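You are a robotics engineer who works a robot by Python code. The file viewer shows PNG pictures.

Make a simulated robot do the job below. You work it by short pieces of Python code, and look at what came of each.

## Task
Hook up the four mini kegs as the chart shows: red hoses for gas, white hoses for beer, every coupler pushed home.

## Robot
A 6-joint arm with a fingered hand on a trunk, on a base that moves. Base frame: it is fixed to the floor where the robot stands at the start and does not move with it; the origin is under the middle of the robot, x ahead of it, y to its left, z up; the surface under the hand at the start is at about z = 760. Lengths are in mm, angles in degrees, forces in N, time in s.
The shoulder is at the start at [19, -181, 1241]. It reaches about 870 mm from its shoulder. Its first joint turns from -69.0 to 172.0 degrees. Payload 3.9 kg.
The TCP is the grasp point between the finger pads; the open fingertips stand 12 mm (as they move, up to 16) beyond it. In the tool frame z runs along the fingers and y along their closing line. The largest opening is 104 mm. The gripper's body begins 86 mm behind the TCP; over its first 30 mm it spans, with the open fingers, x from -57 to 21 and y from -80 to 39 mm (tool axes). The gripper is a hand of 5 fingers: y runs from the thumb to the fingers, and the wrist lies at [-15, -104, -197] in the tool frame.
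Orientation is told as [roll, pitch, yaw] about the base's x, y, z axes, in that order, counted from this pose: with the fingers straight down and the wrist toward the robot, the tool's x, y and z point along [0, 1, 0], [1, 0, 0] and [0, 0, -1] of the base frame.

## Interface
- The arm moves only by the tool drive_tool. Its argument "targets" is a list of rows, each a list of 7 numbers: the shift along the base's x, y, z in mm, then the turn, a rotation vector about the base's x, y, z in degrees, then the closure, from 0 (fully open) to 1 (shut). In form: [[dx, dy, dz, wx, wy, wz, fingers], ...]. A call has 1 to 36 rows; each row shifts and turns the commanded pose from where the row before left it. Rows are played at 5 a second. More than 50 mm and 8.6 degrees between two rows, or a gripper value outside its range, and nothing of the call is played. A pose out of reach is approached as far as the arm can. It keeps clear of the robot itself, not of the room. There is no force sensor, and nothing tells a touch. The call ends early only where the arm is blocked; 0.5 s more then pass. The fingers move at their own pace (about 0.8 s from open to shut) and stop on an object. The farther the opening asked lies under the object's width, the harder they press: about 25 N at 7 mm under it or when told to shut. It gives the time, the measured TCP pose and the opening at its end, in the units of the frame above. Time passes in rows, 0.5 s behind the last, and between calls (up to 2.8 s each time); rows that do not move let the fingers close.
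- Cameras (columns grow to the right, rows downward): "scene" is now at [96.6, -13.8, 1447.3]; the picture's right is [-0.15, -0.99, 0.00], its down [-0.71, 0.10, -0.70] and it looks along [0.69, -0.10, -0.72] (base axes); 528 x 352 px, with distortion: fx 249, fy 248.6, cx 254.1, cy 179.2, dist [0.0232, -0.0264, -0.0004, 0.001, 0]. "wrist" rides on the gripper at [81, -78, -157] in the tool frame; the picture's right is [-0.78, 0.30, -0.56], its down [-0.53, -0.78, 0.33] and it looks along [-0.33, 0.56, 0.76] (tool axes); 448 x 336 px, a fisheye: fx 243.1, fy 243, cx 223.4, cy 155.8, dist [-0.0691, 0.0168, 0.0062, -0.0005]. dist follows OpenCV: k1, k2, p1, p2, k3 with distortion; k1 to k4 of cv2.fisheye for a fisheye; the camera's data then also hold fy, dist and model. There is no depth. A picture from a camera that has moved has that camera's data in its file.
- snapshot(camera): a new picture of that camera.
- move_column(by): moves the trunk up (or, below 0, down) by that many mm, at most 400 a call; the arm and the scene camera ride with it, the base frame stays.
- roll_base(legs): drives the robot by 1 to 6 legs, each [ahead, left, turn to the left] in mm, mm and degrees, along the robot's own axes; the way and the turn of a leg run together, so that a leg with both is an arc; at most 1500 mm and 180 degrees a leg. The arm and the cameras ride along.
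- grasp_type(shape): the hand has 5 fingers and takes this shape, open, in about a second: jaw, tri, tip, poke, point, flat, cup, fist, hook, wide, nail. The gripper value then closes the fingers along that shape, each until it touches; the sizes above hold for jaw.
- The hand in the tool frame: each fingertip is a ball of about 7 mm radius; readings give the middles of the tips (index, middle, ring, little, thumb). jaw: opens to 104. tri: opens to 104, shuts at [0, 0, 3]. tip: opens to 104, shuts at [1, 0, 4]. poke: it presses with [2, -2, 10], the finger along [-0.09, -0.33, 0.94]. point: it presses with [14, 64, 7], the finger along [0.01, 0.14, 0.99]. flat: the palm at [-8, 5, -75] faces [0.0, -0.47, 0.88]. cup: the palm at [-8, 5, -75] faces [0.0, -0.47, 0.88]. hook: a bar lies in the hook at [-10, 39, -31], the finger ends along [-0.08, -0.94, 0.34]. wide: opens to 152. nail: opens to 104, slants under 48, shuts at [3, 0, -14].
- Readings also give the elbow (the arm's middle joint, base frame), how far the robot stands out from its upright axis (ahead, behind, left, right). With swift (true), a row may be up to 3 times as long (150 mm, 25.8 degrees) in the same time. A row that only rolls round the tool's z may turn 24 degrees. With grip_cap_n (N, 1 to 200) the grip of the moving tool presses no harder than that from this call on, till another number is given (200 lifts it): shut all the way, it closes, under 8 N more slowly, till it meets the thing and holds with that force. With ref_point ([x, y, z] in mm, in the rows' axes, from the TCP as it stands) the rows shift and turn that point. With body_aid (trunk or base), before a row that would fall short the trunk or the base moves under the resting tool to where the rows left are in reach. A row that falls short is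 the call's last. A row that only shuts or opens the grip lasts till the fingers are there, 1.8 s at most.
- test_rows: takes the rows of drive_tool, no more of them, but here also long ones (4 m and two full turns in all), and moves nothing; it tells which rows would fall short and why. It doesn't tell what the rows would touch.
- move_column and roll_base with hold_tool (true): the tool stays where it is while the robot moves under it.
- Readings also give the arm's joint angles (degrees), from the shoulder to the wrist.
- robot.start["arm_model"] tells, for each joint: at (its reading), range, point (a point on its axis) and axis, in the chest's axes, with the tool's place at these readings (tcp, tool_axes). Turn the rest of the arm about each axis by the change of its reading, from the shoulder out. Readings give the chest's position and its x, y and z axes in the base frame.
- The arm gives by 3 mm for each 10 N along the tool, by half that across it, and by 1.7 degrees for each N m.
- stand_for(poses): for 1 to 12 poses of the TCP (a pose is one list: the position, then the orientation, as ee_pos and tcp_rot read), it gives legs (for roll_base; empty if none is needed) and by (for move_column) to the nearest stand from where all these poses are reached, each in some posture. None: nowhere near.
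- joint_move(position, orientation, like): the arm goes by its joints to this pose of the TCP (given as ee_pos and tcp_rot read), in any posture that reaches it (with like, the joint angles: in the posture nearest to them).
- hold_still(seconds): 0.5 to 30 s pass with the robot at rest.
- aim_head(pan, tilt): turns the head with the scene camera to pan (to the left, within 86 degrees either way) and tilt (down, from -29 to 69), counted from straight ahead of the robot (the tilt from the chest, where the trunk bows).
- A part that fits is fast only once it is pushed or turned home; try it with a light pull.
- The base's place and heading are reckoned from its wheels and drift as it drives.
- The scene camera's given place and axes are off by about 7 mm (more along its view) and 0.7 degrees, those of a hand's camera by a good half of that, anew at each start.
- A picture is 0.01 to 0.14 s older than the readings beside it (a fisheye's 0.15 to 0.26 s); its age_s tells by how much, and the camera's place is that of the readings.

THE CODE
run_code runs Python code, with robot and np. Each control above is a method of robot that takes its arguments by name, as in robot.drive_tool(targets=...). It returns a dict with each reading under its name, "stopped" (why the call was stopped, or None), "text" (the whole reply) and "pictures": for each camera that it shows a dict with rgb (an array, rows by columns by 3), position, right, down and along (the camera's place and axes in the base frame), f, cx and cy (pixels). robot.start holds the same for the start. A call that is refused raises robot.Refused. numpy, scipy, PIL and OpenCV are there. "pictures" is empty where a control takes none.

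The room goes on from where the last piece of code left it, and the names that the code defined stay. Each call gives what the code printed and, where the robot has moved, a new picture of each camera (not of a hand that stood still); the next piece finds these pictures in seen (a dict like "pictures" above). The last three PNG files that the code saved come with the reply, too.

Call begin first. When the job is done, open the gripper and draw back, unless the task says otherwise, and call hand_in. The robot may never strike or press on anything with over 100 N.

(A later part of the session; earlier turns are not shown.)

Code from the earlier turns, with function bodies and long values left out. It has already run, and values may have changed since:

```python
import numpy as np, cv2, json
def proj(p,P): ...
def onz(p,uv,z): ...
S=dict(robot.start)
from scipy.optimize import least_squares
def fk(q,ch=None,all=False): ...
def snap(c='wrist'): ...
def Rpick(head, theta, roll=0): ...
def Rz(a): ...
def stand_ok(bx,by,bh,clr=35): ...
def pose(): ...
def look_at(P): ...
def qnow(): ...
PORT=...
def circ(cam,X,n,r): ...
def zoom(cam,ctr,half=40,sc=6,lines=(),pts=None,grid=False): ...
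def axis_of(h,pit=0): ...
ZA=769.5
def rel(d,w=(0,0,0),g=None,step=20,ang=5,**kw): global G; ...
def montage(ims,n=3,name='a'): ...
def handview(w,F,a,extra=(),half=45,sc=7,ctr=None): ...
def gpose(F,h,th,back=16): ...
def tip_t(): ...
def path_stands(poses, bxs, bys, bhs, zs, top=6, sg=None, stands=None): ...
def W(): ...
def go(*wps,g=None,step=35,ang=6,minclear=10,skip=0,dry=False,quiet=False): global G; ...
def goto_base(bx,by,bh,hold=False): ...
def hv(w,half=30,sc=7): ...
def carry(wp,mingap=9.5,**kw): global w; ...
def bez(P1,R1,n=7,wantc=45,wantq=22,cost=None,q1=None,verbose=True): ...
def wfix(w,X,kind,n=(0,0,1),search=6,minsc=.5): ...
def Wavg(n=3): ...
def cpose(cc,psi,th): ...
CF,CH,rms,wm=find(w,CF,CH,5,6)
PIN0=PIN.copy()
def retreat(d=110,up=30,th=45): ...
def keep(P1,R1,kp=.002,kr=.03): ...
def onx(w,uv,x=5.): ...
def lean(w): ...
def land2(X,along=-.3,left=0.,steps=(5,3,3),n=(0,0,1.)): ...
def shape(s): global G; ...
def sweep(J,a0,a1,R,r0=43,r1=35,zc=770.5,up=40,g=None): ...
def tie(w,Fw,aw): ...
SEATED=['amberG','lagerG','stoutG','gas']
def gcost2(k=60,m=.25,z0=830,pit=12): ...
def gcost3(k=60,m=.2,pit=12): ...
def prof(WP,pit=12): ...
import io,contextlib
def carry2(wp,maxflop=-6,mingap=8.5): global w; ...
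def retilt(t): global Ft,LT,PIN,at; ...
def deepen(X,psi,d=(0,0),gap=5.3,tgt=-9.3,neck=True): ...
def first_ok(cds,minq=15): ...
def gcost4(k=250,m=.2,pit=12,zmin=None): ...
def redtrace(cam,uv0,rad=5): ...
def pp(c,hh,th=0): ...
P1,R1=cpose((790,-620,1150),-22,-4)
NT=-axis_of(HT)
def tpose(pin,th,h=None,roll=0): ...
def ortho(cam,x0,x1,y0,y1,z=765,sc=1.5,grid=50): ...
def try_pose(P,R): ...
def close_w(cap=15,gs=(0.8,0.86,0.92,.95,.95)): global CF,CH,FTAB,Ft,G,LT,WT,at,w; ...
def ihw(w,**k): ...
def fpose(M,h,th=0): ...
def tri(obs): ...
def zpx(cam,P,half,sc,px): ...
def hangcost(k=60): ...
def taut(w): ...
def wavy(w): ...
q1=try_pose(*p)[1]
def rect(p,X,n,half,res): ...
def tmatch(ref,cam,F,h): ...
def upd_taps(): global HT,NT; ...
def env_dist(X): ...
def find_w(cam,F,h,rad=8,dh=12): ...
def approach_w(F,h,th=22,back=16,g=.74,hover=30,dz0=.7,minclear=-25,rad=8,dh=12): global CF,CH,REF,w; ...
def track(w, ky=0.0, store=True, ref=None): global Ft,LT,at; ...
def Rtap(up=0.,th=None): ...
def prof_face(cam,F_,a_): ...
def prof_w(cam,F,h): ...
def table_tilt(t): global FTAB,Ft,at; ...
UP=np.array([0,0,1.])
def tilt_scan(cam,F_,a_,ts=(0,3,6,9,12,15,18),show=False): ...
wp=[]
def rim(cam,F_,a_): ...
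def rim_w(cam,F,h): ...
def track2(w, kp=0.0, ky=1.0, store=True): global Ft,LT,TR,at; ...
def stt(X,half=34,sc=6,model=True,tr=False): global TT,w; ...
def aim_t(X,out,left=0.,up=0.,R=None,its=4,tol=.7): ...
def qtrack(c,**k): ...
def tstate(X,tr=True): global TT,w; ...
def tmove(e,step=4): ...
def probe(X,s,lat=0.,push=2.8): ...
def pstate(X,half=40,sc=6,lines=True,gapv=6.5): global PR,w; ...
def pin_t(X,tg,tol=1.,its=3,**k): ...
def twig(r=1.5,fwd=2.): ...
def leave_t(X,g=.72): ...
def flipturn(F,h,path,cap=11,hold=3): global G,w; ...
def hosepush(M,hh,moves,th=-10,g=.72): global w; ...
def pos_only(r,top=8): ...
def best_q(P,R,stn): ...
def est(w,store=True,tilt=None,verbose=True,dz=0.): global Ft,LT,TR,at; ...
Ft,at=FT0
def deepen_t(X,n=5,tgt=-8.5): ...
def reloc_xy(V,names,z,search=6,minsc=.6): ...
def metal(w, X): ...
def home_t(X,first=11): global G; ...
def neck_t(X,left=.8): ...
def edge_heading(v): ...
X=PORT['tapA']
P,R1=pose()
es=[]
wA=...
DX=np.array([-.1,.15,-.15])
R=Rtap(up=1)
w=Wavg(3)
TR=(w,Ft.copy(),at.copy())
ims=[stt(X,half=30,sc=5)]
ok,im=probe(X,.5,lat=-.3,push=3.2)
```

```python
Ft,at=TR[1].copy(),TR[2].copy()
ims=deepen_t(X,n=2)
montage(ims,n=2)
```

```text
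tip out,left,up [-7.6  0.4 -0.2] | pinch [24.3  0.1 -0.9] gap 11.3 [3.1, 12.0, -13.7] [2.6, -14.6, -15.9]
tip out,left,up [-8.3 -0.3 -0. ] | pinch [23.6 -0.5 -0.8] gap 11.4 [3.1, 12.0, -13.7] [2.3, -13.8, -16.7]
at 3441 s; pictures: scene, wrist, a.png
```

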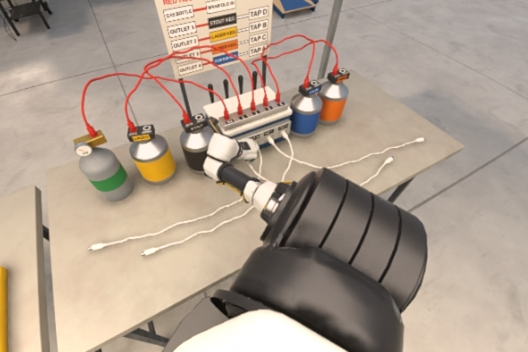

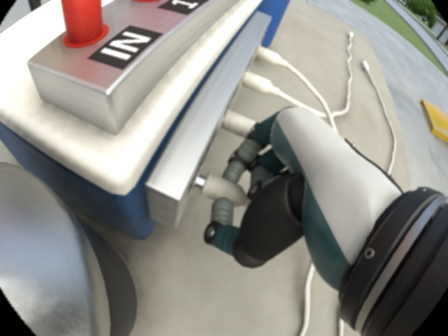

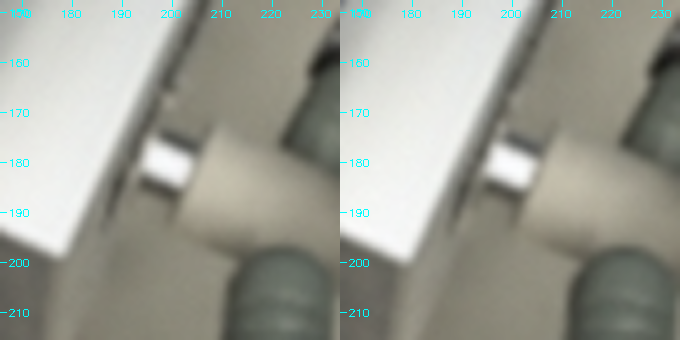

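```python
ims=neck_t(X);print(metal(w,X))
montage(ims,n=1)
```

```text
pinch out,left,up [40.8 -0.4  0.2] gap 26.4 [1.9, 19.1, -14.0] [1.6, -21.1, -15.2]
pinch out,left,up [40.3  1.  -0.6] gap 26.4 [1.9, 19.1, -14.0] [1.6, -21.1, -15.2]
pinch out,left,up [38.   1.5 -0. ] gap 26.4 [1.9, 19.1, -14.0] [1.6, -21.1, -15.2]
1.21
at 3447 s; pictures: scene, wrist, a.png
```

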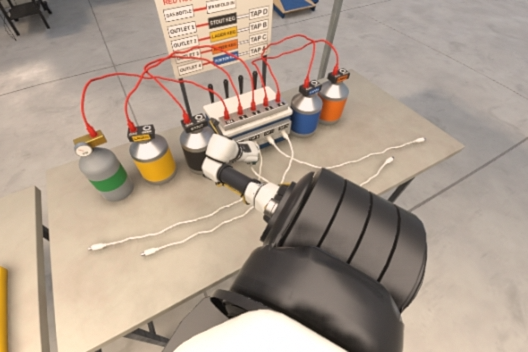

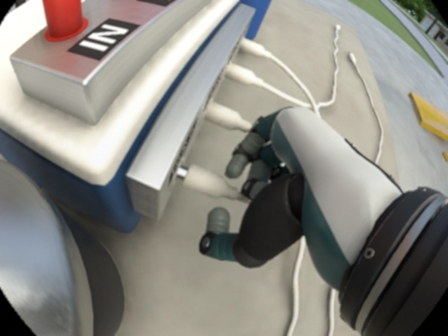

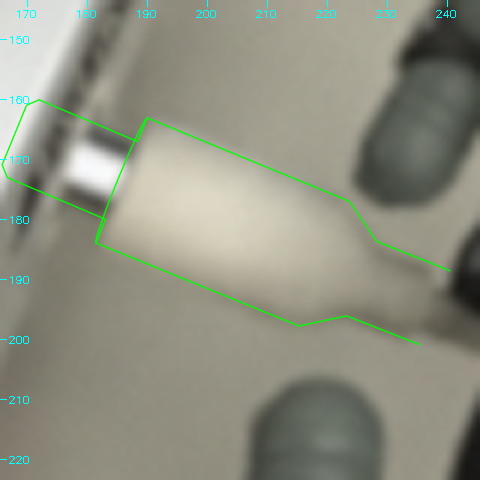

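```python
ims=home_t(X)
montage(ims,n=3)
```

```text
pinch out,left,up [39.3  1.4  0.6] gap 10.8 [2.3, 12.0, -13.8] [3.0, -12.6, -14.6]
  metal 1.21
pinch out,left,up [33.8 -0.9 -1. ] gap 10.9 [2.3, 12.0, -13.8] [-0.6, -12.8, -15.0]
  metal 1.13
pinch out,left,up [32.6 -0.6 -0.7] gap 11.3 [2.3, 12.0, -13.8] [0.8, -12.3, -15.7]
  metal 1.23
pinch out,left,up [28.3  0.9  1.1] gap 11.3 [2.3, 12.0, -13.8] [2.9, -13.2, -16.3]
  metal 0.97
at 3458 s; pictures: scene, wrist, a.png
```

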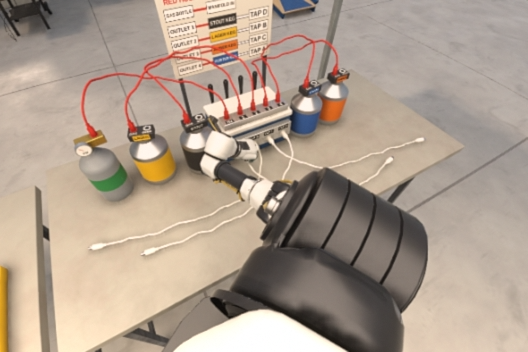

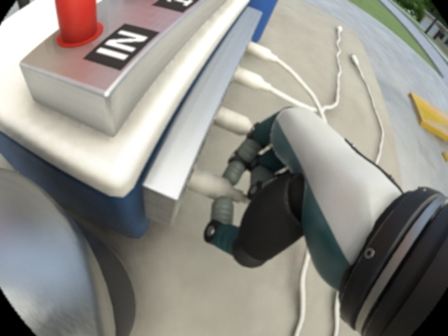

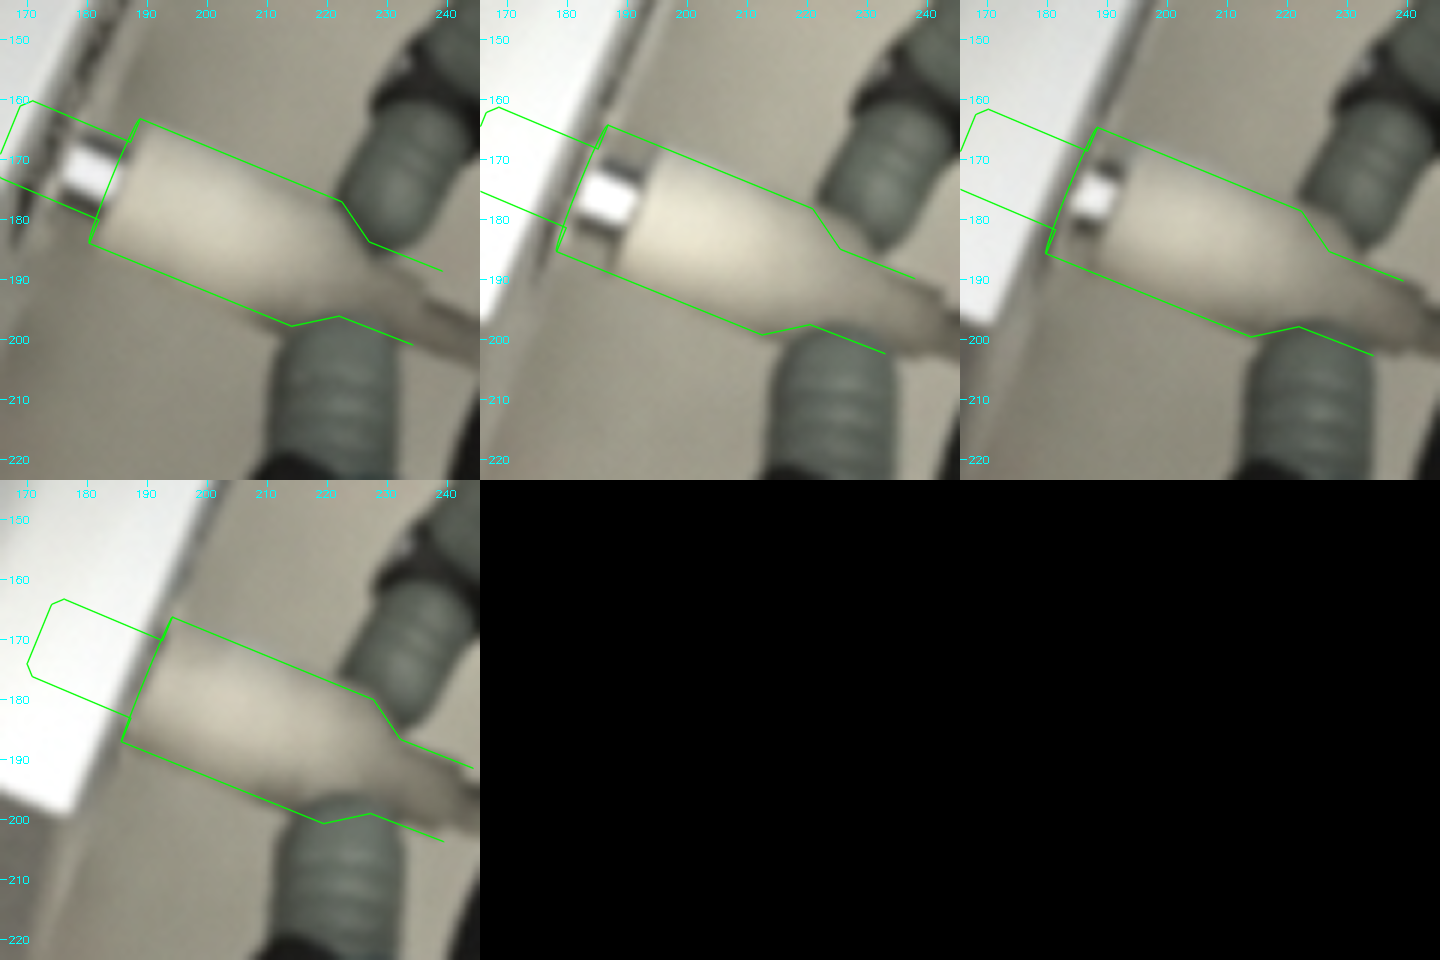

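```python
im=leave_t(X);SEATED.append('tapA')
rel(NT*60+UP*70,step=25)
w=Wavg(2);c=snap('scene')
montage([im,zoom(w,proj(w,X+NT*15)[0],84,3)],n=2)
```

```text
at 3464 s; pictures: scene, wrist, a.png
```

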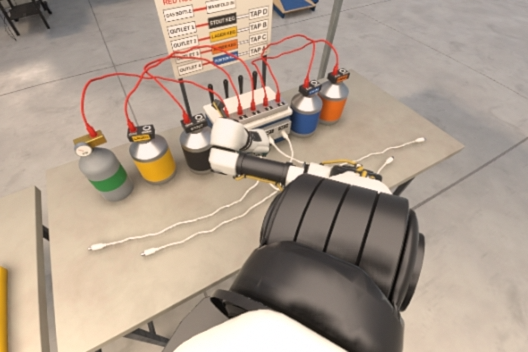

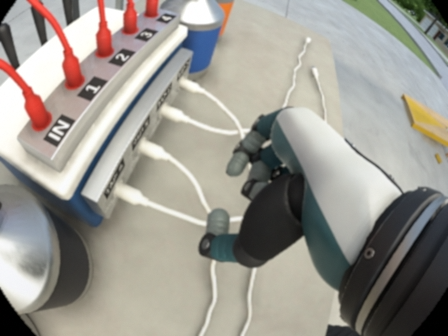

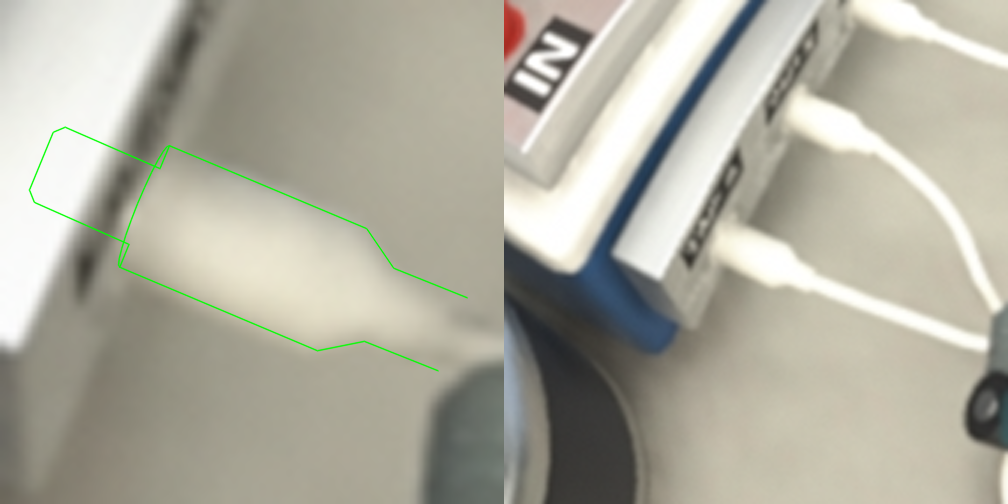

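```python
P,R=pose();print(P,qnow().round())
Rn=Rpick(-30,15);Pn=np.array([560,-170,960.])
wp=bez(Pn,Rn,3,cost=keep(Pn,Rn));
for x in wp: go(x,quiet=True)
look_at([620,-750,760]);c=snap('scene');montage([ortho(c,400,950,-1150,-100,765,1.3)],n=1)
```

```text
[ 695.5 -216.6  934.6] [-12.  48.   0. 102.   7. -99. 138.]
Traceback (most recent call last):
  File "code582", line 3, in <module>
    wp=bez(Pn,Rn,3,cost=keep(Pn,Rn));
  File "code141", line 13, in bez
    qs=[q for q in ik(P1,R1) if np.sign(q[5])==np.sign(q0[5])];assert qs,'no ik'
                                                                      ^^
AssertionError: no ik
at 3464 s; pictures: none, as the robot has not moved
```

```python
look_at([620,-750,760]);c=snap('scene');montage([ortho(c,400,950,-1150,-400,765,1.5)],n=1)
F4=np.array([570,-800,ZA])
Pg,Rg=gpose(F4,-85,18)
res=path_stands([(Pg+[0,0,120],Rg),(Pg,Rg)],(120,160,200),range(-1000,-600,50),(68,76,84),(1290,1340),top=8,sg=-1)
```

```text
(21, (200, -900, 84, 1340), [-28, 62, 0, 114, 94, -86, -80], [-15, 35, 0, 90, 68, -99, -97])
(20, (160, -900, 84, 1340), [-27, 66, 0, 107, 98, -86, -87], [-12, 38, 0, 83, 70, -99, -102])
(19, (120, -900, 84, 1340), [-25, 67, 0, 100, 100, -89, -93], [-8, 40, 0, 74, 71, -100, -108])
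(16, (160, -950, 84, 1290), [-17, 68, 0, 109, 102, -92, -80], [-7, 41, 0, 89, 75, -104, -94])
(16, (200, -950, 84, 1290), [-18, 64, 0, 115, 99, -92, -74], [-9, 37, 0, 96, 72, -104, -89])
(15, (200, -750, 68, 1340), [-35, 63, 0, 121, 88, -89, -88], [-21, 32, 0, 97, 59, -105, -107])
(15, (160, -750, 68, 1340), [-32, 66, 0, 114, 91, -90, -94], [-17, 35, 0, 90, 61, -105, -112])
(15, (160, -850, 76, 1340), [-22, 58, 0, 109, 90, -97, -87], [-10, 34, 0, 85, 63, -105, -106])
at 3465 s; pictures: scene, wrist, a.png
```

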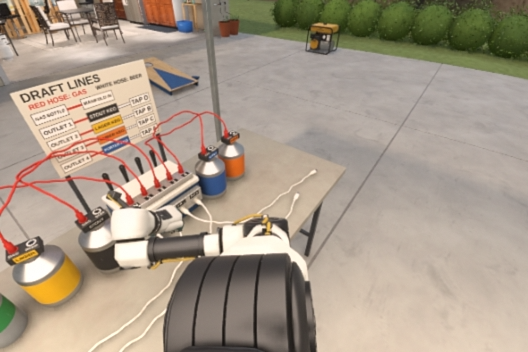

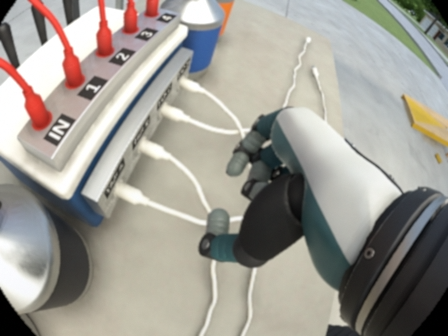

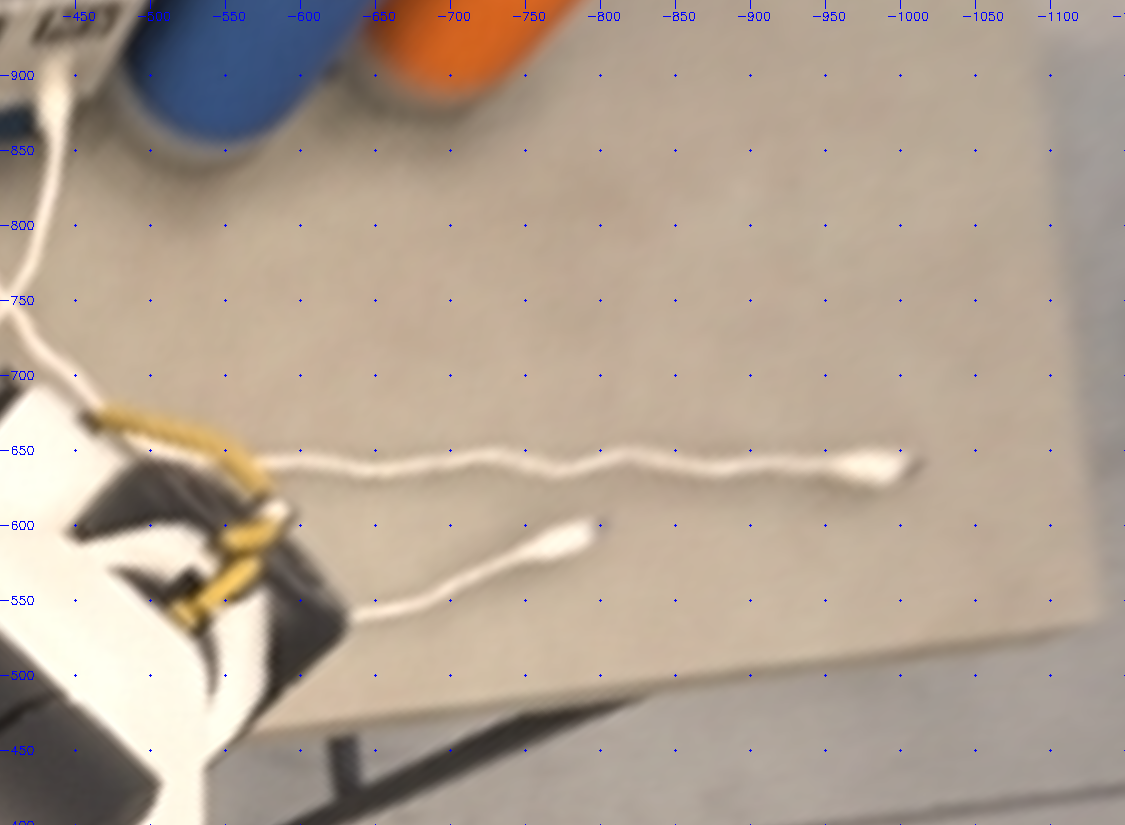

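```python
F4=np.array([595,-790,ZA]);Pg,Rg=gpose(F4,-70,16)
X=PORT['porterB'];SEATED.remove('porterG')
def ins_poses(X,psi): return [cpose(X+[0,0,90],psi,-5),cpose(X+[0,0,35],psi,10),cpose(X+[0,0,30],psi,23)]
import itertools
sts=[(bx,by,bh,z) for bx in (120,160,200,240) for by in range(-1100,-650,50) for bh in (52,60,68,76,84) for z in (1250,1290,1340) if stand_ok(bx,by,bh)]
print(len(sts))
r1=path_stands([(Pg+[0,0,100],Rg),(Pg,Rg)],0,0,0,0,top=5,sg=-1,stands=sts);d1={r[1]:r for r in r1}
for psi in (20,30,45):
    print('psi',psi);r2=path_stands(ins_poses(X,psi),0,0,0,0,top=3,sg=-1,stands=sts)
    both=sorted([(min(r[0],d1[r[1]][0]),r[1],r[0],d1[r[1]][0],r[3],d1[r[1]][3]) for r in r2 if r[1] in d1],reverse=True)[:4]
    for b in both: print('   both',b)
```

```text
426
(19, (160, -850, 84, 1340), [-32, 65, 0, 108, 91, -88, -101], [-17, 40, 0, 87, 66, -101, -115])
(19, (120, -850, 84, 1340), [-30, 67, 0, 100, 93, -90, -108], [-13, 42, 0, 78, 67, -101, -121])
(18, (200, -850, 84, 1340), [-33, 61, 0, 114, 87, -89, -95], [-20, 36, 0, 93, 64, -102, -110])
(17, (240, -800, 84, 1340), [-48, 69, 0, 124, 87, -74, -90], [-31, 36, 0, 104, 63, -96, -106])
(17, (240, -850, 84, 1340), [-32, 54, 0, 120, 82, -94, -89], [-21, 31, 0, 99, 59, -103, -106])
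psi 20
(26, (240, -850, 52, 1250), [19, 16, 0, 104, 19, -26, -95], [24, 17, 0, 101, 23, -51, -79])
(24, (200, -900, 52, 1250), [30, 13, 0, 89, 26, -24, -105], [35, 13, 0, 85, 24, -47, -86])
(24, (200, -850, 52, 1250), [23, 20, 0, 97, 27, -24, -99], [28, 21, 0, 94, 29, -48, -82])
   both (11, (200, -900, 84, 1340), 11, 12, [-34, 76, 0, 77, -67, -19, 80], [-10, 31, 0, 87, 58, -107, -111])
   both (10, (160, -900, 84, 1340), 10, 12, [-24, 75, 0, 67, -98, -10, 109], [-7, 35, 0, 79, 60, -107, -117])
   both (7, (160, -750, 68, 1340), 7, 7, [-21, 78, 0, 77, -139, -7, 145], [-12, 31, 0, 87, 49, -111, -127])
   both (7, (120, -800, 76, 1340), 7, 13, [-23, 80, 0, 67, -141, -11, 153], [-10, 38, 0, 79, 58, -107, -126])
psi 30
(35, (120, -700, 52, 1290), [15, 44, 0, 64, -32, 35, -18], [22, 47, 0, 55, -69, 44, 28])
(32, (120, -750, 52, 1250), [23, 42, 0, 64, -47, 32, -6], [30, 45, 0, 56, -81, 45, 38])
(32, (160, -700, 52, 1340), [7, 40, 0, 68, -26, 32, -28], [13, 44, 0, 60, -64, 38, 23])
   both (11, (120, -700, 68, 1340), 11, 14, [-27, 69, 0, 73, 20, 22, -26], [-16, 39, 0, 83, 56, -106, -132])
   both (11, (120, -800, 76, 1340), 11, 13, [-26, 71, 0, 77, 46, 13, -47], [-10, 38, 0, 79, 58, -107, -126])
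   both (7, (160, -750, 68, 1340), 10, 7, [-28, 76, 0, 92, 78, 10, -79], [-12, 31, 0, 87, 49, -111, -127])
   both (7, (120, -750, 68, 1340), 23, 7, [-6, 58, 0, 61, -25, 26, 5], [-7, 33, 0, 79, 49, -111, -133])
psi 45
(42, (200, -800, 52, 1250), [22, 39, 0, 70, -52, 42, -1], [28, 41, 0, 64, -81, 54, 37])
(40, (240, -850, 52, 1290), [21, 29, 0, 70, -60, 40, -4], [27, 32, 0, 65, -89, 50, 37])
(39, (200, -750, 52, 1290), [13, 42, 0, 70, -40, 44, -12], [19, 45, 0, 64, -70, 52, 27])
   both (17, (120, -850, 84, 1340), 17, 19, [-18, 66, 0, 49, 0, 41, -10], [-13, 42, 0, 78, 67, -101, -121])
   both (14, (160, -700, 68, 1340), 14, 15, [-28, 69, 0, 67, 4, 41, -16], [-21, 37, 0, 91, 56, -105, -127])
   both (14, (120, -700, 68, 1340), 23, 14, [-3, 60, 0, 43, -26, 56, -2], [-16, 39, 0, 83, 56, -106, -132])
   both (13, (160, -800, 76, 1340), 13, 13, [-26, 69, 0, 68, 8, 33, -18], [-15, 35, 0, 87, 58, -107, -120])
at 3465 s; pictures: none, as the robot has not moved
```

```python
print([ (j['range']) for j in robot.start['arm_model']['joints']] if 'joints' in robot.start['arm_model'] else robot.start['arm_model'])
sts=[(bx,by,bh,z) for bx in (120,160,200,240) for by in range(-1150,-600,50) for bh in (36,44,52,60,68,76,84) for z in (1250,1290,1340) if stand_ok(bx,by,bh)]
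for sg in (1,-1):
    with contextlib.redirect_stdout(io.StringIO()): r1=path_stands([(Pg+[0,0,60],Rg),(Pg,Rg)],0,0,0,0,top=5,sg=None,stands=sts)
    r1=[r for r in r1 if np.sign(r[3][5])==sg];d1={r[1]:r for r in r1};print('SG',sg,'pick',*r1[:3],sep='\n')
    for psi in (25,35,45):
        with contextlib.redirect_stdout(io.StringIO()): r2=path_stands(ins_poses(X,psi),0,0,0,0,top=3,sg=None,stands=sts)
        r2=[r for r in r2 if np.sign(r[3][5])==sg and np.sign(r[2][5])==sg];print('psi',psi,*r2[:2],sep='\n')
        both=sorted([(min(r[0],d1[r[1]][0]),r[1],r[0],d1[r[1]][0],r[3],d1[r[1]][3]) for r in r2 if r[1] in d1],reverse=True)[:2]
        for b in both: print('   both',b)
```

```text
{'at': [85.92, -22.45, 0.0, 62.45, 163.73, 110.78, -169.13], 'range': [[-66.0, 170.0], [-23.0, 147.0], [0.0, 0.0], [2.0, 144.0], [-164.0, 164.0], [-115.0, 115.0], [-172.0, 172.0]], 'point': [[37.4, -110.8, 1.1], [37.4, -180.5, 1.1], [129.0, -142.6, -5.2], [344.6, -54.1, 9.7], [415.4, -26.8, 77.1], [506.9, 70.3, 245.9], [541.7, 70.2, 203.2]], 'axis': [[0.0, -1.0, 0.0007], [-0.0691, -0.0007, -0.9976], [0.0, 0.0, 0.0], [0.3809, -0.9243, -0.0258], [0.4877, 0.1772, 0.8548], [-0.1456, 0.982, -0.1205], [0.6317, -0.0014, -0.7752]], 'slides': [False, False, False, False, False, False, False], 'tcp': [618.8, 85.0, 52.7], 'tool_axes': [[0.0006, 1.0, -0.0013], [0.9993, -0.0006, 0.0379], [0.0379, -0.0013, -0.9993]]}
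SG
1
pick
(31, (240, -800, 84, 1340), [-36, 53, 0, 93, -101, 86, 62], [-29, 42, 0, 81, -111, 89, 54])
(28, (200, -800, 84, 1340), [-36, 57, 0, 87, -96, 85, 56], [-27, 46, 0, 74, -108, 89, 49])
(27, (200, -750, 76, 1340), [-33, 55, 0, 88, -103, 91, 53], [-25, 44, 0, 76, -115, 93, 45])
psi
25
(37, (160, -650, 36, 1290), [24, 29, 0, 66, -59, 37, -6], [30, 32, 0, 61, -90, 48, 36])
(36, (160, -700, 36, 1290), [29, 23, 0, 63, -66, 36, -5], [34, 26, 0, 58, -97, 47, 38])
   both (16, (120, -650, 60, 1340), 23, 16, [-10, 59, 0, 65, -22, 26, 3], [-9, 45, 0, 61, -130, 101, 23])
   both (9, (120, -700, 60, 1340), 22, 9, [3, 53, 0, 59, -44, 28, 16], [-1, 40, 0, 59, -136, 105, 24])
psi
35
(45, (240, -650, 36, 1340), [12, 28, 0, 72, -53, 45, -12], [17, 32, 0, 69, -82, 51, 28])
(45, (200, -650, 36, 1290), [20, 31, 0, 69, -57, 47, -5], [26, 34, 0, 65, -84, 56, 32])
   both (18, (160, -650, 60, 1340), 20, 18, [-18, 63, 0, 71, -12, 32, -6], [-15, 44, 0, 69, -128, 100, 29])
   both (17, (120, -700, 68, 1340), 17, 21, [-19, 65, 0, 62, -4, 34, -9], [-13, 46, 0, 61, -122, 98, 28])
psi
45
(50, (240, -700, 36, 1250), [24, 29, 0, 75, -64, 54, 5], [30, 31, 0, 70, -89, 65, 37])
(47, (240, -650, 36, 1290), [18, 33, 0, 72, -54, 56, -4], [23, 35, 0, 68, -80, 64, 28])
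   both (21, (120, -700, 68, 1340), 23, 21, [-3, 60, 0, 43, -26, 56, -2], [-13, 46, 0, 61, -122, 98, 28])
   both (20, (120, -650, 68, 1340), 20, 24, [-16, 65, 0, 47, -11, 57, -9], [-22, 50, 0, 62, -116, 93, 26])
SG
-1
pick
(26, (200, -800, 84, 1340), [-40, 57, 0, 111, 82, -85, -101], [-30, 41, 0, 98, 68, -94, -110])
(24, (160, -800, 84, 1340), [-39, 62, 0, 105, 86, -84, -107], [-28, 45, 0, 92, 71, -94, -115])
(24, (240, -800, 84, 1340), [-39, 51, 0, 117, 75, -89, -96], [-31, 36, 0, 104, 63, -96, -106])
psi
25
(37, (240, -750, 36, 1250), [21, 13, 0, 107, 52, -37, -122], [27, 12, 0, 102, 41, -60, -99])
(36, (200, -750, 36, 1250), [26, 16, 0, 98, 60, -36, -128], [32, 14, 0, 93, 46, -58, -103])
   both (8, (160, -900, 84, 1340), 8, 12, [-26, 80, 0, 66, -124, -11, 138], [-7, 35, 0, 79, 60, -107, -117])
   both (7, (160, -750, 68, 1340), 7, 7, [-21, 80, 0, 78, -158, -10, 164], [-12, 31, 0, 87, 49, -111, -127])
psi
35
(41, (240, -750, 36, 1250), [23, 21, 0, 103, 75, -41, -133], [29, 18, 0, 98, 57, -63, -108])
(37, (240, -850, 44, 1250), [27, 16, 0, 98, 62, -37, -129], [33, 14, 0, 93, 47, -59, -104])
   both (6, (160, -900, 84, 1340), 6, 12, [-24, 81, 0, 65, -158, -18, 168], [-7, 35, 0, 79, 60, -107, -117])
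   both (3, (120, -850, 84, 1340), 3, 19, [-32, 84, 0, 55, -150, -31, 168], [-13, 42, 0, 78, 67, -101, -121])
psi
45
(36, (240, -850, 44, 1250), [30, 23, 0, 93, 83, -44, -141], [36, 19, 0, 87, 62, -64, -115])
(36, (240, -800, 44, 1250), [24, 32, 0, 98, 93, -40, -141], [30, 27, 0, 94, 70, -62, -112])
   both (3, (120, -800, 84, 1340), 3, 22, [-41, 85, 0, 46, -150, -50, 169], [-24, 47, 0, 84, 73, -95, -121])
   both (2, (200, -900, 84, 1340), 2, 12, [-33, 86, 0, 66, -148, -29, 161], [-10, 31, 0, 87, 58, -107, -111])
at 3465 s; pictures: none, as the robot has not moved
```

```python
def Rroll(h,roll,down,th=16):
    # coupler heading h, pointing 'down' deg below level; hand rolled about the coupler's axis (z toward h+90 for roll>0)
    a=axis_of(h)*np.cos(np.radians(down))-UP*np.sin(np.radians(down));n0=-UP*np.cos(np.radians(down))-axis_of(h)*np.sin(np.radians(down))
    n=n0*np.cos(np.radians(roll))+axis_of(h+90)*np.sin(np.radians(roll));t=np.radians(th)
    x=np.cos(t)*a-np.sin(t)*n;z=np.sin(t)*a+np.cos(t)*n;return np.c_[x,np.cross(z,x),z]
def kp(c,*a,**k): R=Rroll(*a,**k);return np.array(c,float)-R@PIN0,R
KS=[(Pg,Rg),kp((590,-740,820),-70,25,5),kp((610,-700,870),-65,65,15),kp((650,-660,930),-60,100,35),kp((710,-630,1010),-55,105,65),cpose((790,-610,1070),35,-5),cpose(X+[0,0,80],35,0),cpose(X+[0,0,30],35,23)]
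STS=[(200,-800,84,1340),(200,-750,76,1340),(200,-750,68,1340),(200,-750,60,1290),(200,-750,52,1290),(240,-750,44,1290),(240,-750,36,1250),(200,-700,44,1290)]
for sg in (-1,1):
    SG=sg;print('SG',sg)
    for s in STS: print(s,stand_ok(*s[:3]),[int(best_q(P,R,s)[0]) for P,R in KS])
SG=-1
```

```text
SG -1
(200, -800, 84, 1340) True [25, 26, 21, 22, -99, -99, -99, -99]
(200, -750, 76, 1340) True [19, 25, 20, 20, -99, -99, -99, -99]
(200, -750, 68, 1340) True [7, 17, 22, 29, 7, -99, 3, 1]
(200, -750, 60, 1290) True [-99, -99, 14, 19, 18, -99, 9, 8]
(200, -750, 52, 1290) True [-99, -99, -9, -4, 14, 9, 15, 36]
(240, -750, 44, 1290) True [-99, -99, -99, -99, -11, 10, 29, 48]
(240, -750, 36, 1250) True [-99, -99, -99, -99, -52, 22, 44, 45]
(200, -700, 44, 1290) True [-99, -99, -4, 2, 12, 12, 27, 42]
SG 1
(200, -800, 84, 1340) True [31, 25, -99, -99, -99, -99, -99, -99]
(200, -750, 76, 1340) True [27, 27, -99, -99, -99, -99, -99, -99]
(200, -750, 68, 1340) True [17, 33, -99, -99, -99, -99, -99, -99]
(200, -750, 60, 1290) True [5, 19, 6, -99, -99, -99, -99, 23]
(200, -750, 52, 1290) True [-99, 8, -99, -99, -99, -99, 27, 38]
(240, -750, 44, 1290) True [-99, -99, -99, -99, -99, 19, 33, 45]
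(240, -750, 36, 1250) True [-99, -99, -99, -99, 14, 30, 42, 52]
(200, -700, 44, 1290) True [-99, 7, 6, -99, -99, 19, 37, 43]
at 3465 s; pictures: none, as the robot has not moved
```

```python
STS=[(200,-800,84,1340),(200,-780,76,1340),(200,-780,68,1340),(200,-780,60,1340),(200,-780,60,1290),(200,-780,52,1290),(240,-780,52,1290),(240,-780,44,1290),(240,-780,44,1250),(240,-780,36,1250),(240,-850,52,1290),(240,-850,60,1290)]
KS=[(Pg,Rg),kp((600,-745,815),-70,25,5),kp((640,-715,860),-68,65,10),kp((690,-680,910),-65,100,25),kp((730,-650,960),-65,105,45),kp((770,-625,1020),-62,105,68),cpose((810,-605,1070),28,-5),cpose(X+[0,0,80],30,0),cpose(X+[0,0,30],33,23)]
for s in STS: print(s,stand_ok(*s[:3]),[int(best_q(P,R,s)[0]) for P,R in KS])
for s,k in ((STS[1],0),(STS[2],3),(STS[3],4),(STS[5],5),(STS[7],6),(STS[8],8)): print(best_q(*KS[k],s))
```

```text
(200, -800, 84, 1340) True [25, 26, 25, 25, 20, -99, -99, -99, -99]
(200, -780, 76, 1340) True [15, 28, 26, 30, 28, -99, -99, -99, -99]
(200, -780, 68, 1340) True [5, 15, 29, 38, 34, 27, -99, 12, -99]
(200, -780, 60, 1340) True [-99, 9, 18, 27, 37, 31, 20, -99, 22]
(200, -780, 60, 1290) True [-99, -99, 18, 26, 26, 23, -99, 6, 20]
(200, -780, 52, 1290) True [-99, -99, -14, -7, 6, 24, 8, 18, 40]
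(240, -780, 52, 1290) False [-99, -99, -36, -23, -19, 19, 10, 17, 39]
(240, -780, 44, 1290) True [-99, -99, -99, -99, -51, -9, 22, 31, 50]
(240, -780, 44, 1250) True [-99, -99, -99, -99, -99, -7, 23, 34, 46]
(240, -780, 36, 1250) True [-99, -99, -99, -99, -99, -28, 26, 39, 39]
(240, -850, 52, 1290) True [-99, -99, -99, -55, -47, -7, 21, 26, 47]
(240, -850, 60, 1290) True [-99, -99, -41, -30, -18, 24, 10, 14, 35]
(np.float64(15.117327831392274), array([ -21.71667768,   33.80820834,    0.        ,   96.22632251,
         57.63076222, -104.88267217, -115.38265457]))
(np.float64(38.696974252464344), array([-32.30302575,  11.3709864 ,   0.        , 109.32245482,
       -50.26621783, -46.69146349, -69.57976276]))
(np.float64(37.022047794730526), array([-20.82887838,  11.59071283,   0.        , 111.97795221,
       -36.79058946, -40.44678858, -71.38795092]))
(np.float64(24.392149060517497), array([ -5.6798309 ,  17.73346143,   0.        , 124.60785094,
        -2.8410291 , -49.83516299, -80.19701767]))
(np.float64(22.61421591827235), array([  -2.52751876,   23.54428909,    0.        ,  121.65401714,
         46.50820406,  -22.61421592, -111.30724307]))
(np.float64(46.2850310925683), array([ 23.5305584 ,  25.10856621,   0.        , 102.71496891,
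        53.59858933, -55.42957813, -97.93509083]))
at 3465 s; pictures: none, as the robot has not moved
```

```python
SEATED.append('porterG')
STA=(200,-800,84,1340)
ql,q1=best_q(Pg+[0,0,110],Rg,STA);print(ql,q1.round())
P1,R1=fk(q1);print(P1)
wp=bez(P1,R1,10,q1=q1)
```

```text
Traceback (most recent call last):
  File "code588", line 3, in <module>
    ql,q1=best_q(Pg+[0,0,110],Rg,STA);print(ql,q1.round())
                                               ^^^^^^^^
AttributeError: 'NoneType' object has no attribute 'round'
at 3465 s; pictures: none, as the robot has not moved
```

```python
for d in ([0,0,60],[0,0,80],[30,0,90],[50,-20,100]):
    print(d,best_q(Pg+d,Rg,STA))
ql,q1=best_q(Pg+[30,0,90],Rg,STA)
P1,R1=fk(q1);print(P1)
wp=bez(P1,R1,10,q1=q1)
```

```text
[0, 0, 60] (np.float64(27.568893828500226), array([ -39.78787639,   57.36789575,    0.        ,  111.30872487,
         81.65072975,  -84.9014875 , -100.70529262]))
[0, 0, 80] (np.float64(19.714982068615697), array([-44.59317   ,  66.09446437,   0.        , 115.03387096,
        87.68773879, -77.74353879, -98.57022999]))
[30, 0, 90] (np.float64(10.676927393912685), array([ -48.72747444,   76.13674734,    0.        ,  111.89462398,
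         96.71549625,  -70.32959791, -103.51188824]))
[50, -20, 100] (-99, None)
[ 396.49633347 -242.13918334  843.80820424]
bez clear 45.0 qual 11.0
   [ 679. -206.  923.] x [0.88 0.47 0.08] z [ 0.07  0.05 -1.  ] [-14, 51, 0, 103, 14, -95, 114] 91.0 [25.]
   [ 649. -193.  902.] x [ 0.63  0.77 -0.13] z [-0.2  -0.01 -0.98] [-16, 52, 0, 105, 21, -92, 90] 77.0 [28.]
   [ 611. -180.  880.] x [ 0.24  0.94 -0.23] z [-0.39 -0.12 -0.91] [-17, 51, 0, 106, 28, -89, 66] 86.0 [31.]
   [ 571. -170.  858.] x [-0.18  0.96 -0.19] z [-0.49 -0.26 -0.83] [-19, 49, 0, 107, 35, -86, 42] 88.0 [34.]
   [ 532. -163.  839.] x [-0.57  0.82 -0.05] z [-0.49 -0.39 -0.78] [-21, 48, 0, 107, 42, -84, 18] 65.0 [36.]
   [ 497. -163.  824.] x [-0.84  0.53  0.12] z [-0.42 -0.48 -0.77] [-23, 48, 0, 108, 50, -82, -6] 51.0 [36.]
   [ 466. -171.  813.] x [-0.95  0.14  0.26] z [-0.3  -0.51 -0.81] [-27, 49, 0, 109, 60, -80, -30] 45.0 [35.]
   [ 440. -188.  811.] x [-0.9  -0.27  0.33] z [-0.18 -0.46 -0.87] [-32, 54, 0, 109, 70, -77, -55] 49.0 [31.]
   [ 417. -214.  820.] x [-0.71 -0.63  0.33] z [-0.11 -0.36 -0.93] [-39, 63, 0, 110, 82, -74, -79] 62.0 [23.]
   [ 396. -242.  844.] x [-0.4  -0.88  0.27] z [-0.12 -0.25 -0.96] [-49, 76, 0, 112, 97, -70, -104] 89.0 [11.]
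at 3465 s; pictures: none, as the robot has not moved
```

```python
ql,q1=best_q(Pg+[0,0,78],Rg,STA);P1,R1=fk(q1)
wp=bez(P1,R1,10,q1=q1,cost=lambda p,r:.02*(np.maximum(835-p[:,2],0)**2).sum(),verbose=False);print([int(p[2]) for p,r in wp])
for x in wp: go(x,quiet=True,step=45,ang=8)
print(qnow().round())
goto_base(*STA[:3]);look_at([720,-650,800]);print(pose()[0])
```

```text
bez clear 77.0 qual 21.0
[917, 900, 887, 877, 868, 860, 851, 842, 835, 831]
[-44.  66.   0. 115.  87. -78. -98.]
base [207.5, -795.4, 85.0] None []
[ 593.1 -756.9  832. ]
at 3487 s; pictures: scene, wrist
```

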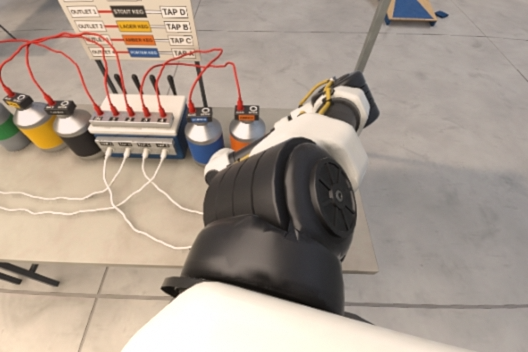

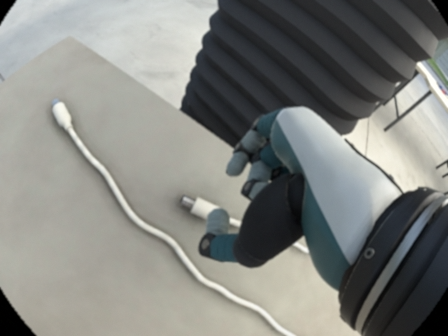

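```python
w=Wavg(2);F0=onz(w,(194,205),ZA);T0=onz(w,(215,215),ZA);print(F0,T0)
F0=np.array(F0).reshape(-1)[:3];T0=np.array(T0).reshape(-1)[:3];h0=np.degrees(np.arctan2(*(F0-T0)[1::-1]));print(h0)
F,h,sc=find_w(w,F0,h0,6,12)
c=snap('scene');im=c['rgb'].copy()
pts=[circ(c,PORT[k],UP,11.5) for k in ('porterB','amberB','stoutB','lagerB')]
montage([zoom(c,(225,120),50,6,pts),zoom(c,(70,110),50,6,pts)],n=2)
```

```text
[[ 587.72681488 -768.48295668  769.5       ]] [[ 580.07141233 -745.28448045  769.5       ]]
-71.73732077354545
  find_w [ 586.6 -769.8  769.5] -74.3 0.89 -> [ 587.  -770.   769.5] -72.1 0.3 0.68
at 3488 s; pictures: scene, wrist, a.png
```

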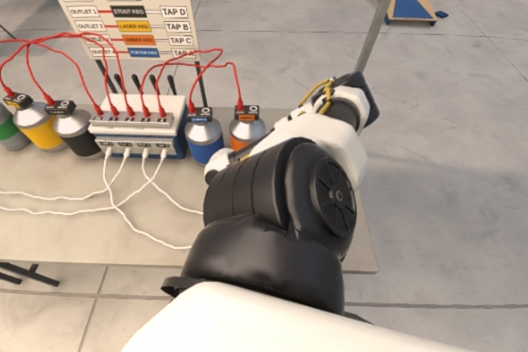

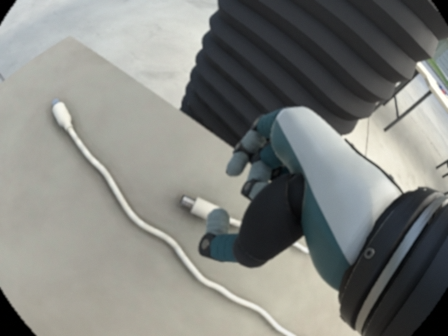

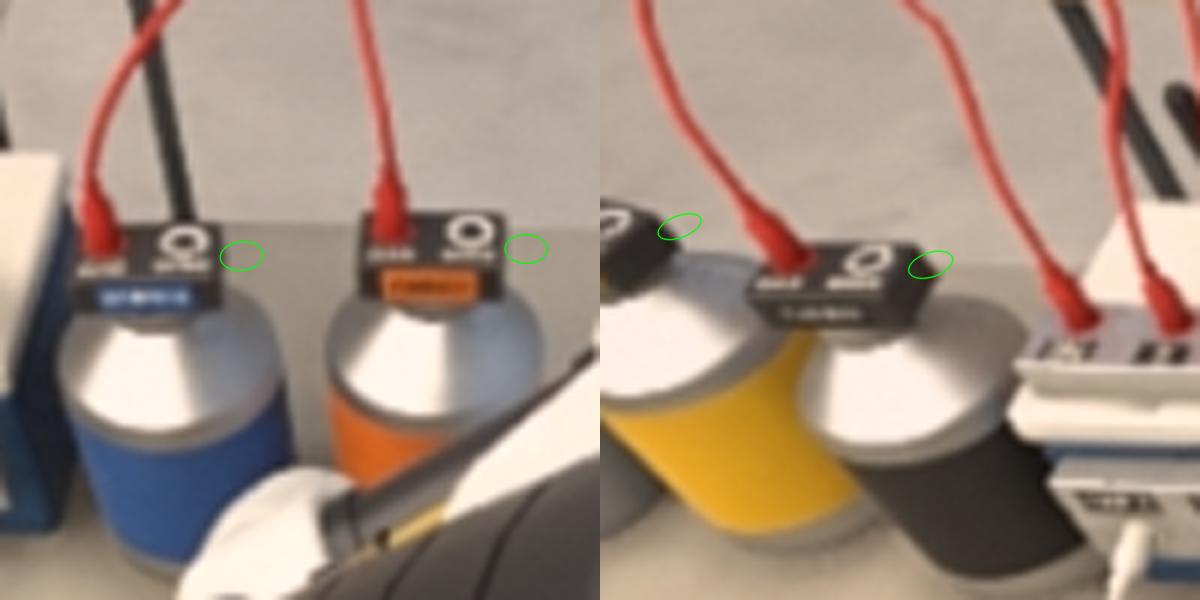

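```python
def rough(c,obs):
    c0=np.mean([PORT[k] for k in obs],0);tf=lambda X,x:Rz(x[2])@(X-c0)+c0+np.r_[x[:2],0]
    o=least_squares(lambda x:np.r_[np.concatenate([proj(c,tf(PORT[k],x))[0]-np.array(uv) for k,uv in obs.items()]),x[2]*.3],np.zeros(3));print('rough',o.x.round(1),o.fun.round(1))
    for k in PORT: PORT[k]=tf(PORT[k],o.x)
rough(c,{'porterB':(205.2,109.9),'amberB':(252.7,108.2),'stoutB':(64.2,103.0)});X=PORT['porterB'];print(X)
Pg,Rg=gpose(F,h,17);print(try_pose(Pg,Rg))
ims,ok=approach_w(F,h,th=17,rad=4,dh=6,minclear=-5);print(ok)
montage(ims,n=3)
```

```text
rough [ 3.1 33.9  1.2] [-0.1  0.  -0.5 -0.   0.7  0.4  0.3]
[ 896.38545052 -524.94716699  986.22313808]
(np.float64(24.60138458608941), array([ -28.23924174,   38.63707237,    0.        ,   98.3959539 ,
         66.83572446,  -95.39861541, -106.03380553]))
  find_w [ 587.1 -770.4  769.5] -71.7 0.89 -> [ 587.5 -770.4  769.5] -71.7 0.45 0.65
  match [ 587.3 -771.1  769.5] -73.8 0.94
  match [ 587.6 -770.1  769.5] -71.1 0.94
  rest [ 0.3 -1.  -0.5]
True
at 3493 s; pictures: scene, wrist, a.png
```

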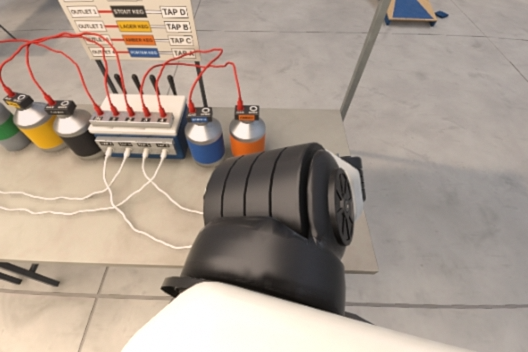

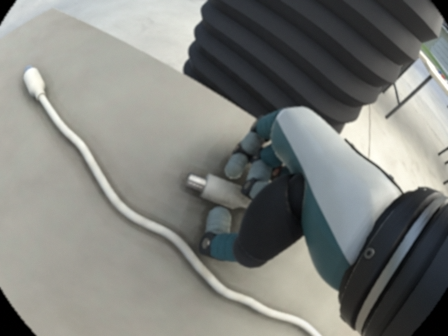

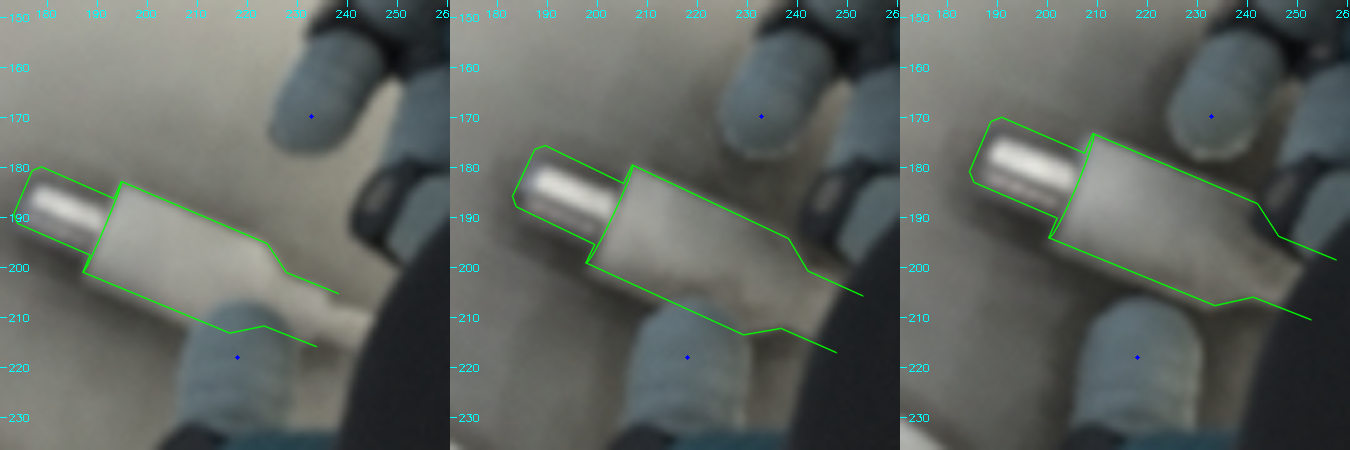

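```python
ims=[close_w(16)]
rel(np.array([0,0,15.])-axis_of(h)*6,step=6);w=Wavg(2);ims.append(handview(w,w['P']+w['R']@Ft,w['R']@at,sc=5));print(S['finger_gap'],S['fingertips'][0],S['fingertips'][4])
montage(ims,n=2)
```

```text
closed [19.3 -0.1 -8.1] yaw -3.0 pitch 16.9 0.94 L 31.9 [[4.7, 12.9, -14.2], [3.5, -13.7, -16.1]] 13.6
13.1 [4.5, 14.3, -14.5] [3.5, -13.7, -16.1]
at 3497 s; pictures: scene, wrist, a.png
```

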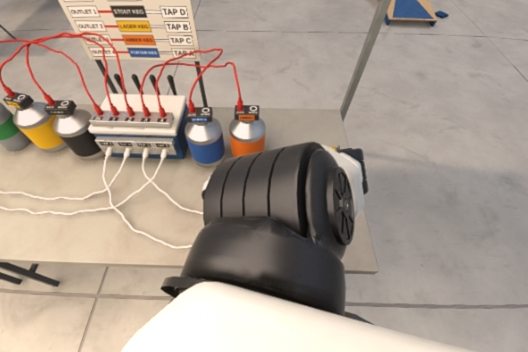

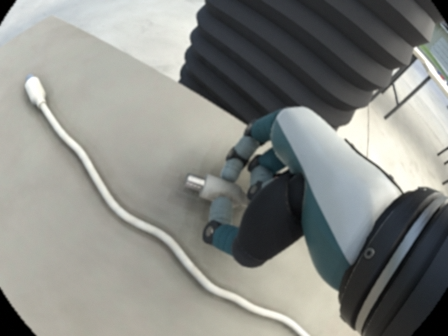

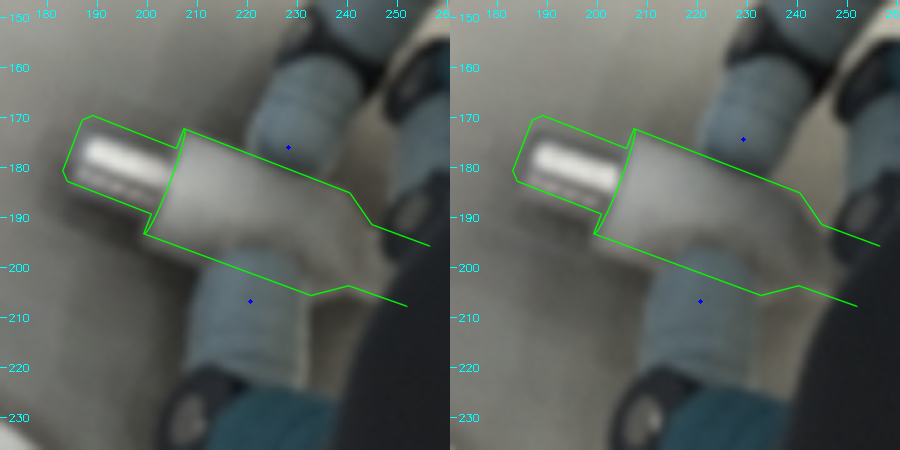

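```python
KS=[kp((600,-728,815),-71,25,5),kp((640,-695,860),-68,65,10),kp((690,-660,910),-65,100,25)]
for P,R in KS: print(go((P,R),dry=True)) if False else None
print([int(try_pose(P,R)[0]) for P,R in KS])
ims=carry(KS)
montage(ims,n=3)
```

```text
[27, 25, 28]
[ 605. -726.  803.] 13.0 [[2.4, 13.0, -13.8], [3.5, -13.7, -16.1]]
[ 653. -690.  853.] 13.1 [[2.4, 13.0, -13.8], [2.4, -14.7, -14.8]]
[ 705. -654.  911.] 12.4 [[2.4, 13.0, -13.8], [2.4, -14.7, -14.8]]
at 3507 s; pictures: scene, wrist, a.png
```

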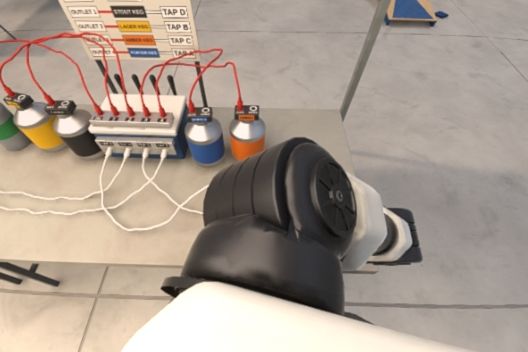

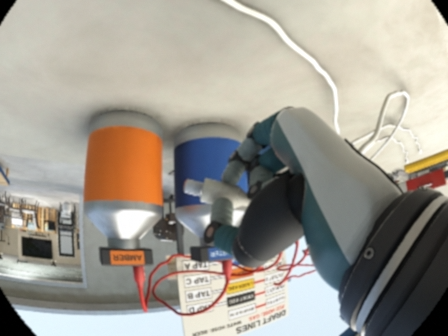

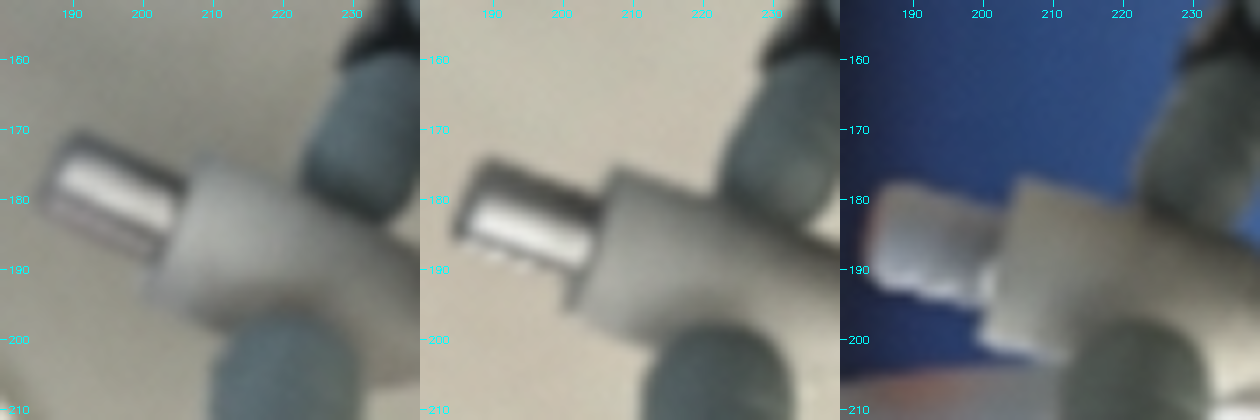

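```python
goto_base(205,-770,65,hold=True)
w=W();ims=[hv(w)];print(w['P'],S['finger_gap'],qnow().round())
KS=[kp((730,-625,960),-65,105,45),kp((770,-595,1020),-62,105,68)]
print([int(try_pose(P,R)[0]) for P,R in KS])
ims+=carry(KS)
montage(ims,n=3)
```

```text
base [200.4, -767.1, 64.7] None []
[ 703.7053331  -655.63378381  910.32780407] 11.6 [-29.   8.   0. 108. -50. -44. -75.]
[36, 32]
[ 744. -622.  961.] 11.6 [[2.4, 13.0, -13.8], [2.3, -11.8, -16.8]]
[ 786. -592. 1021.] 11.6 [[2.4, 13.0, -13.8], [2.3, -11.8, -16.8]]
at 3518 s; pictures: scene, wrist, a.png
```

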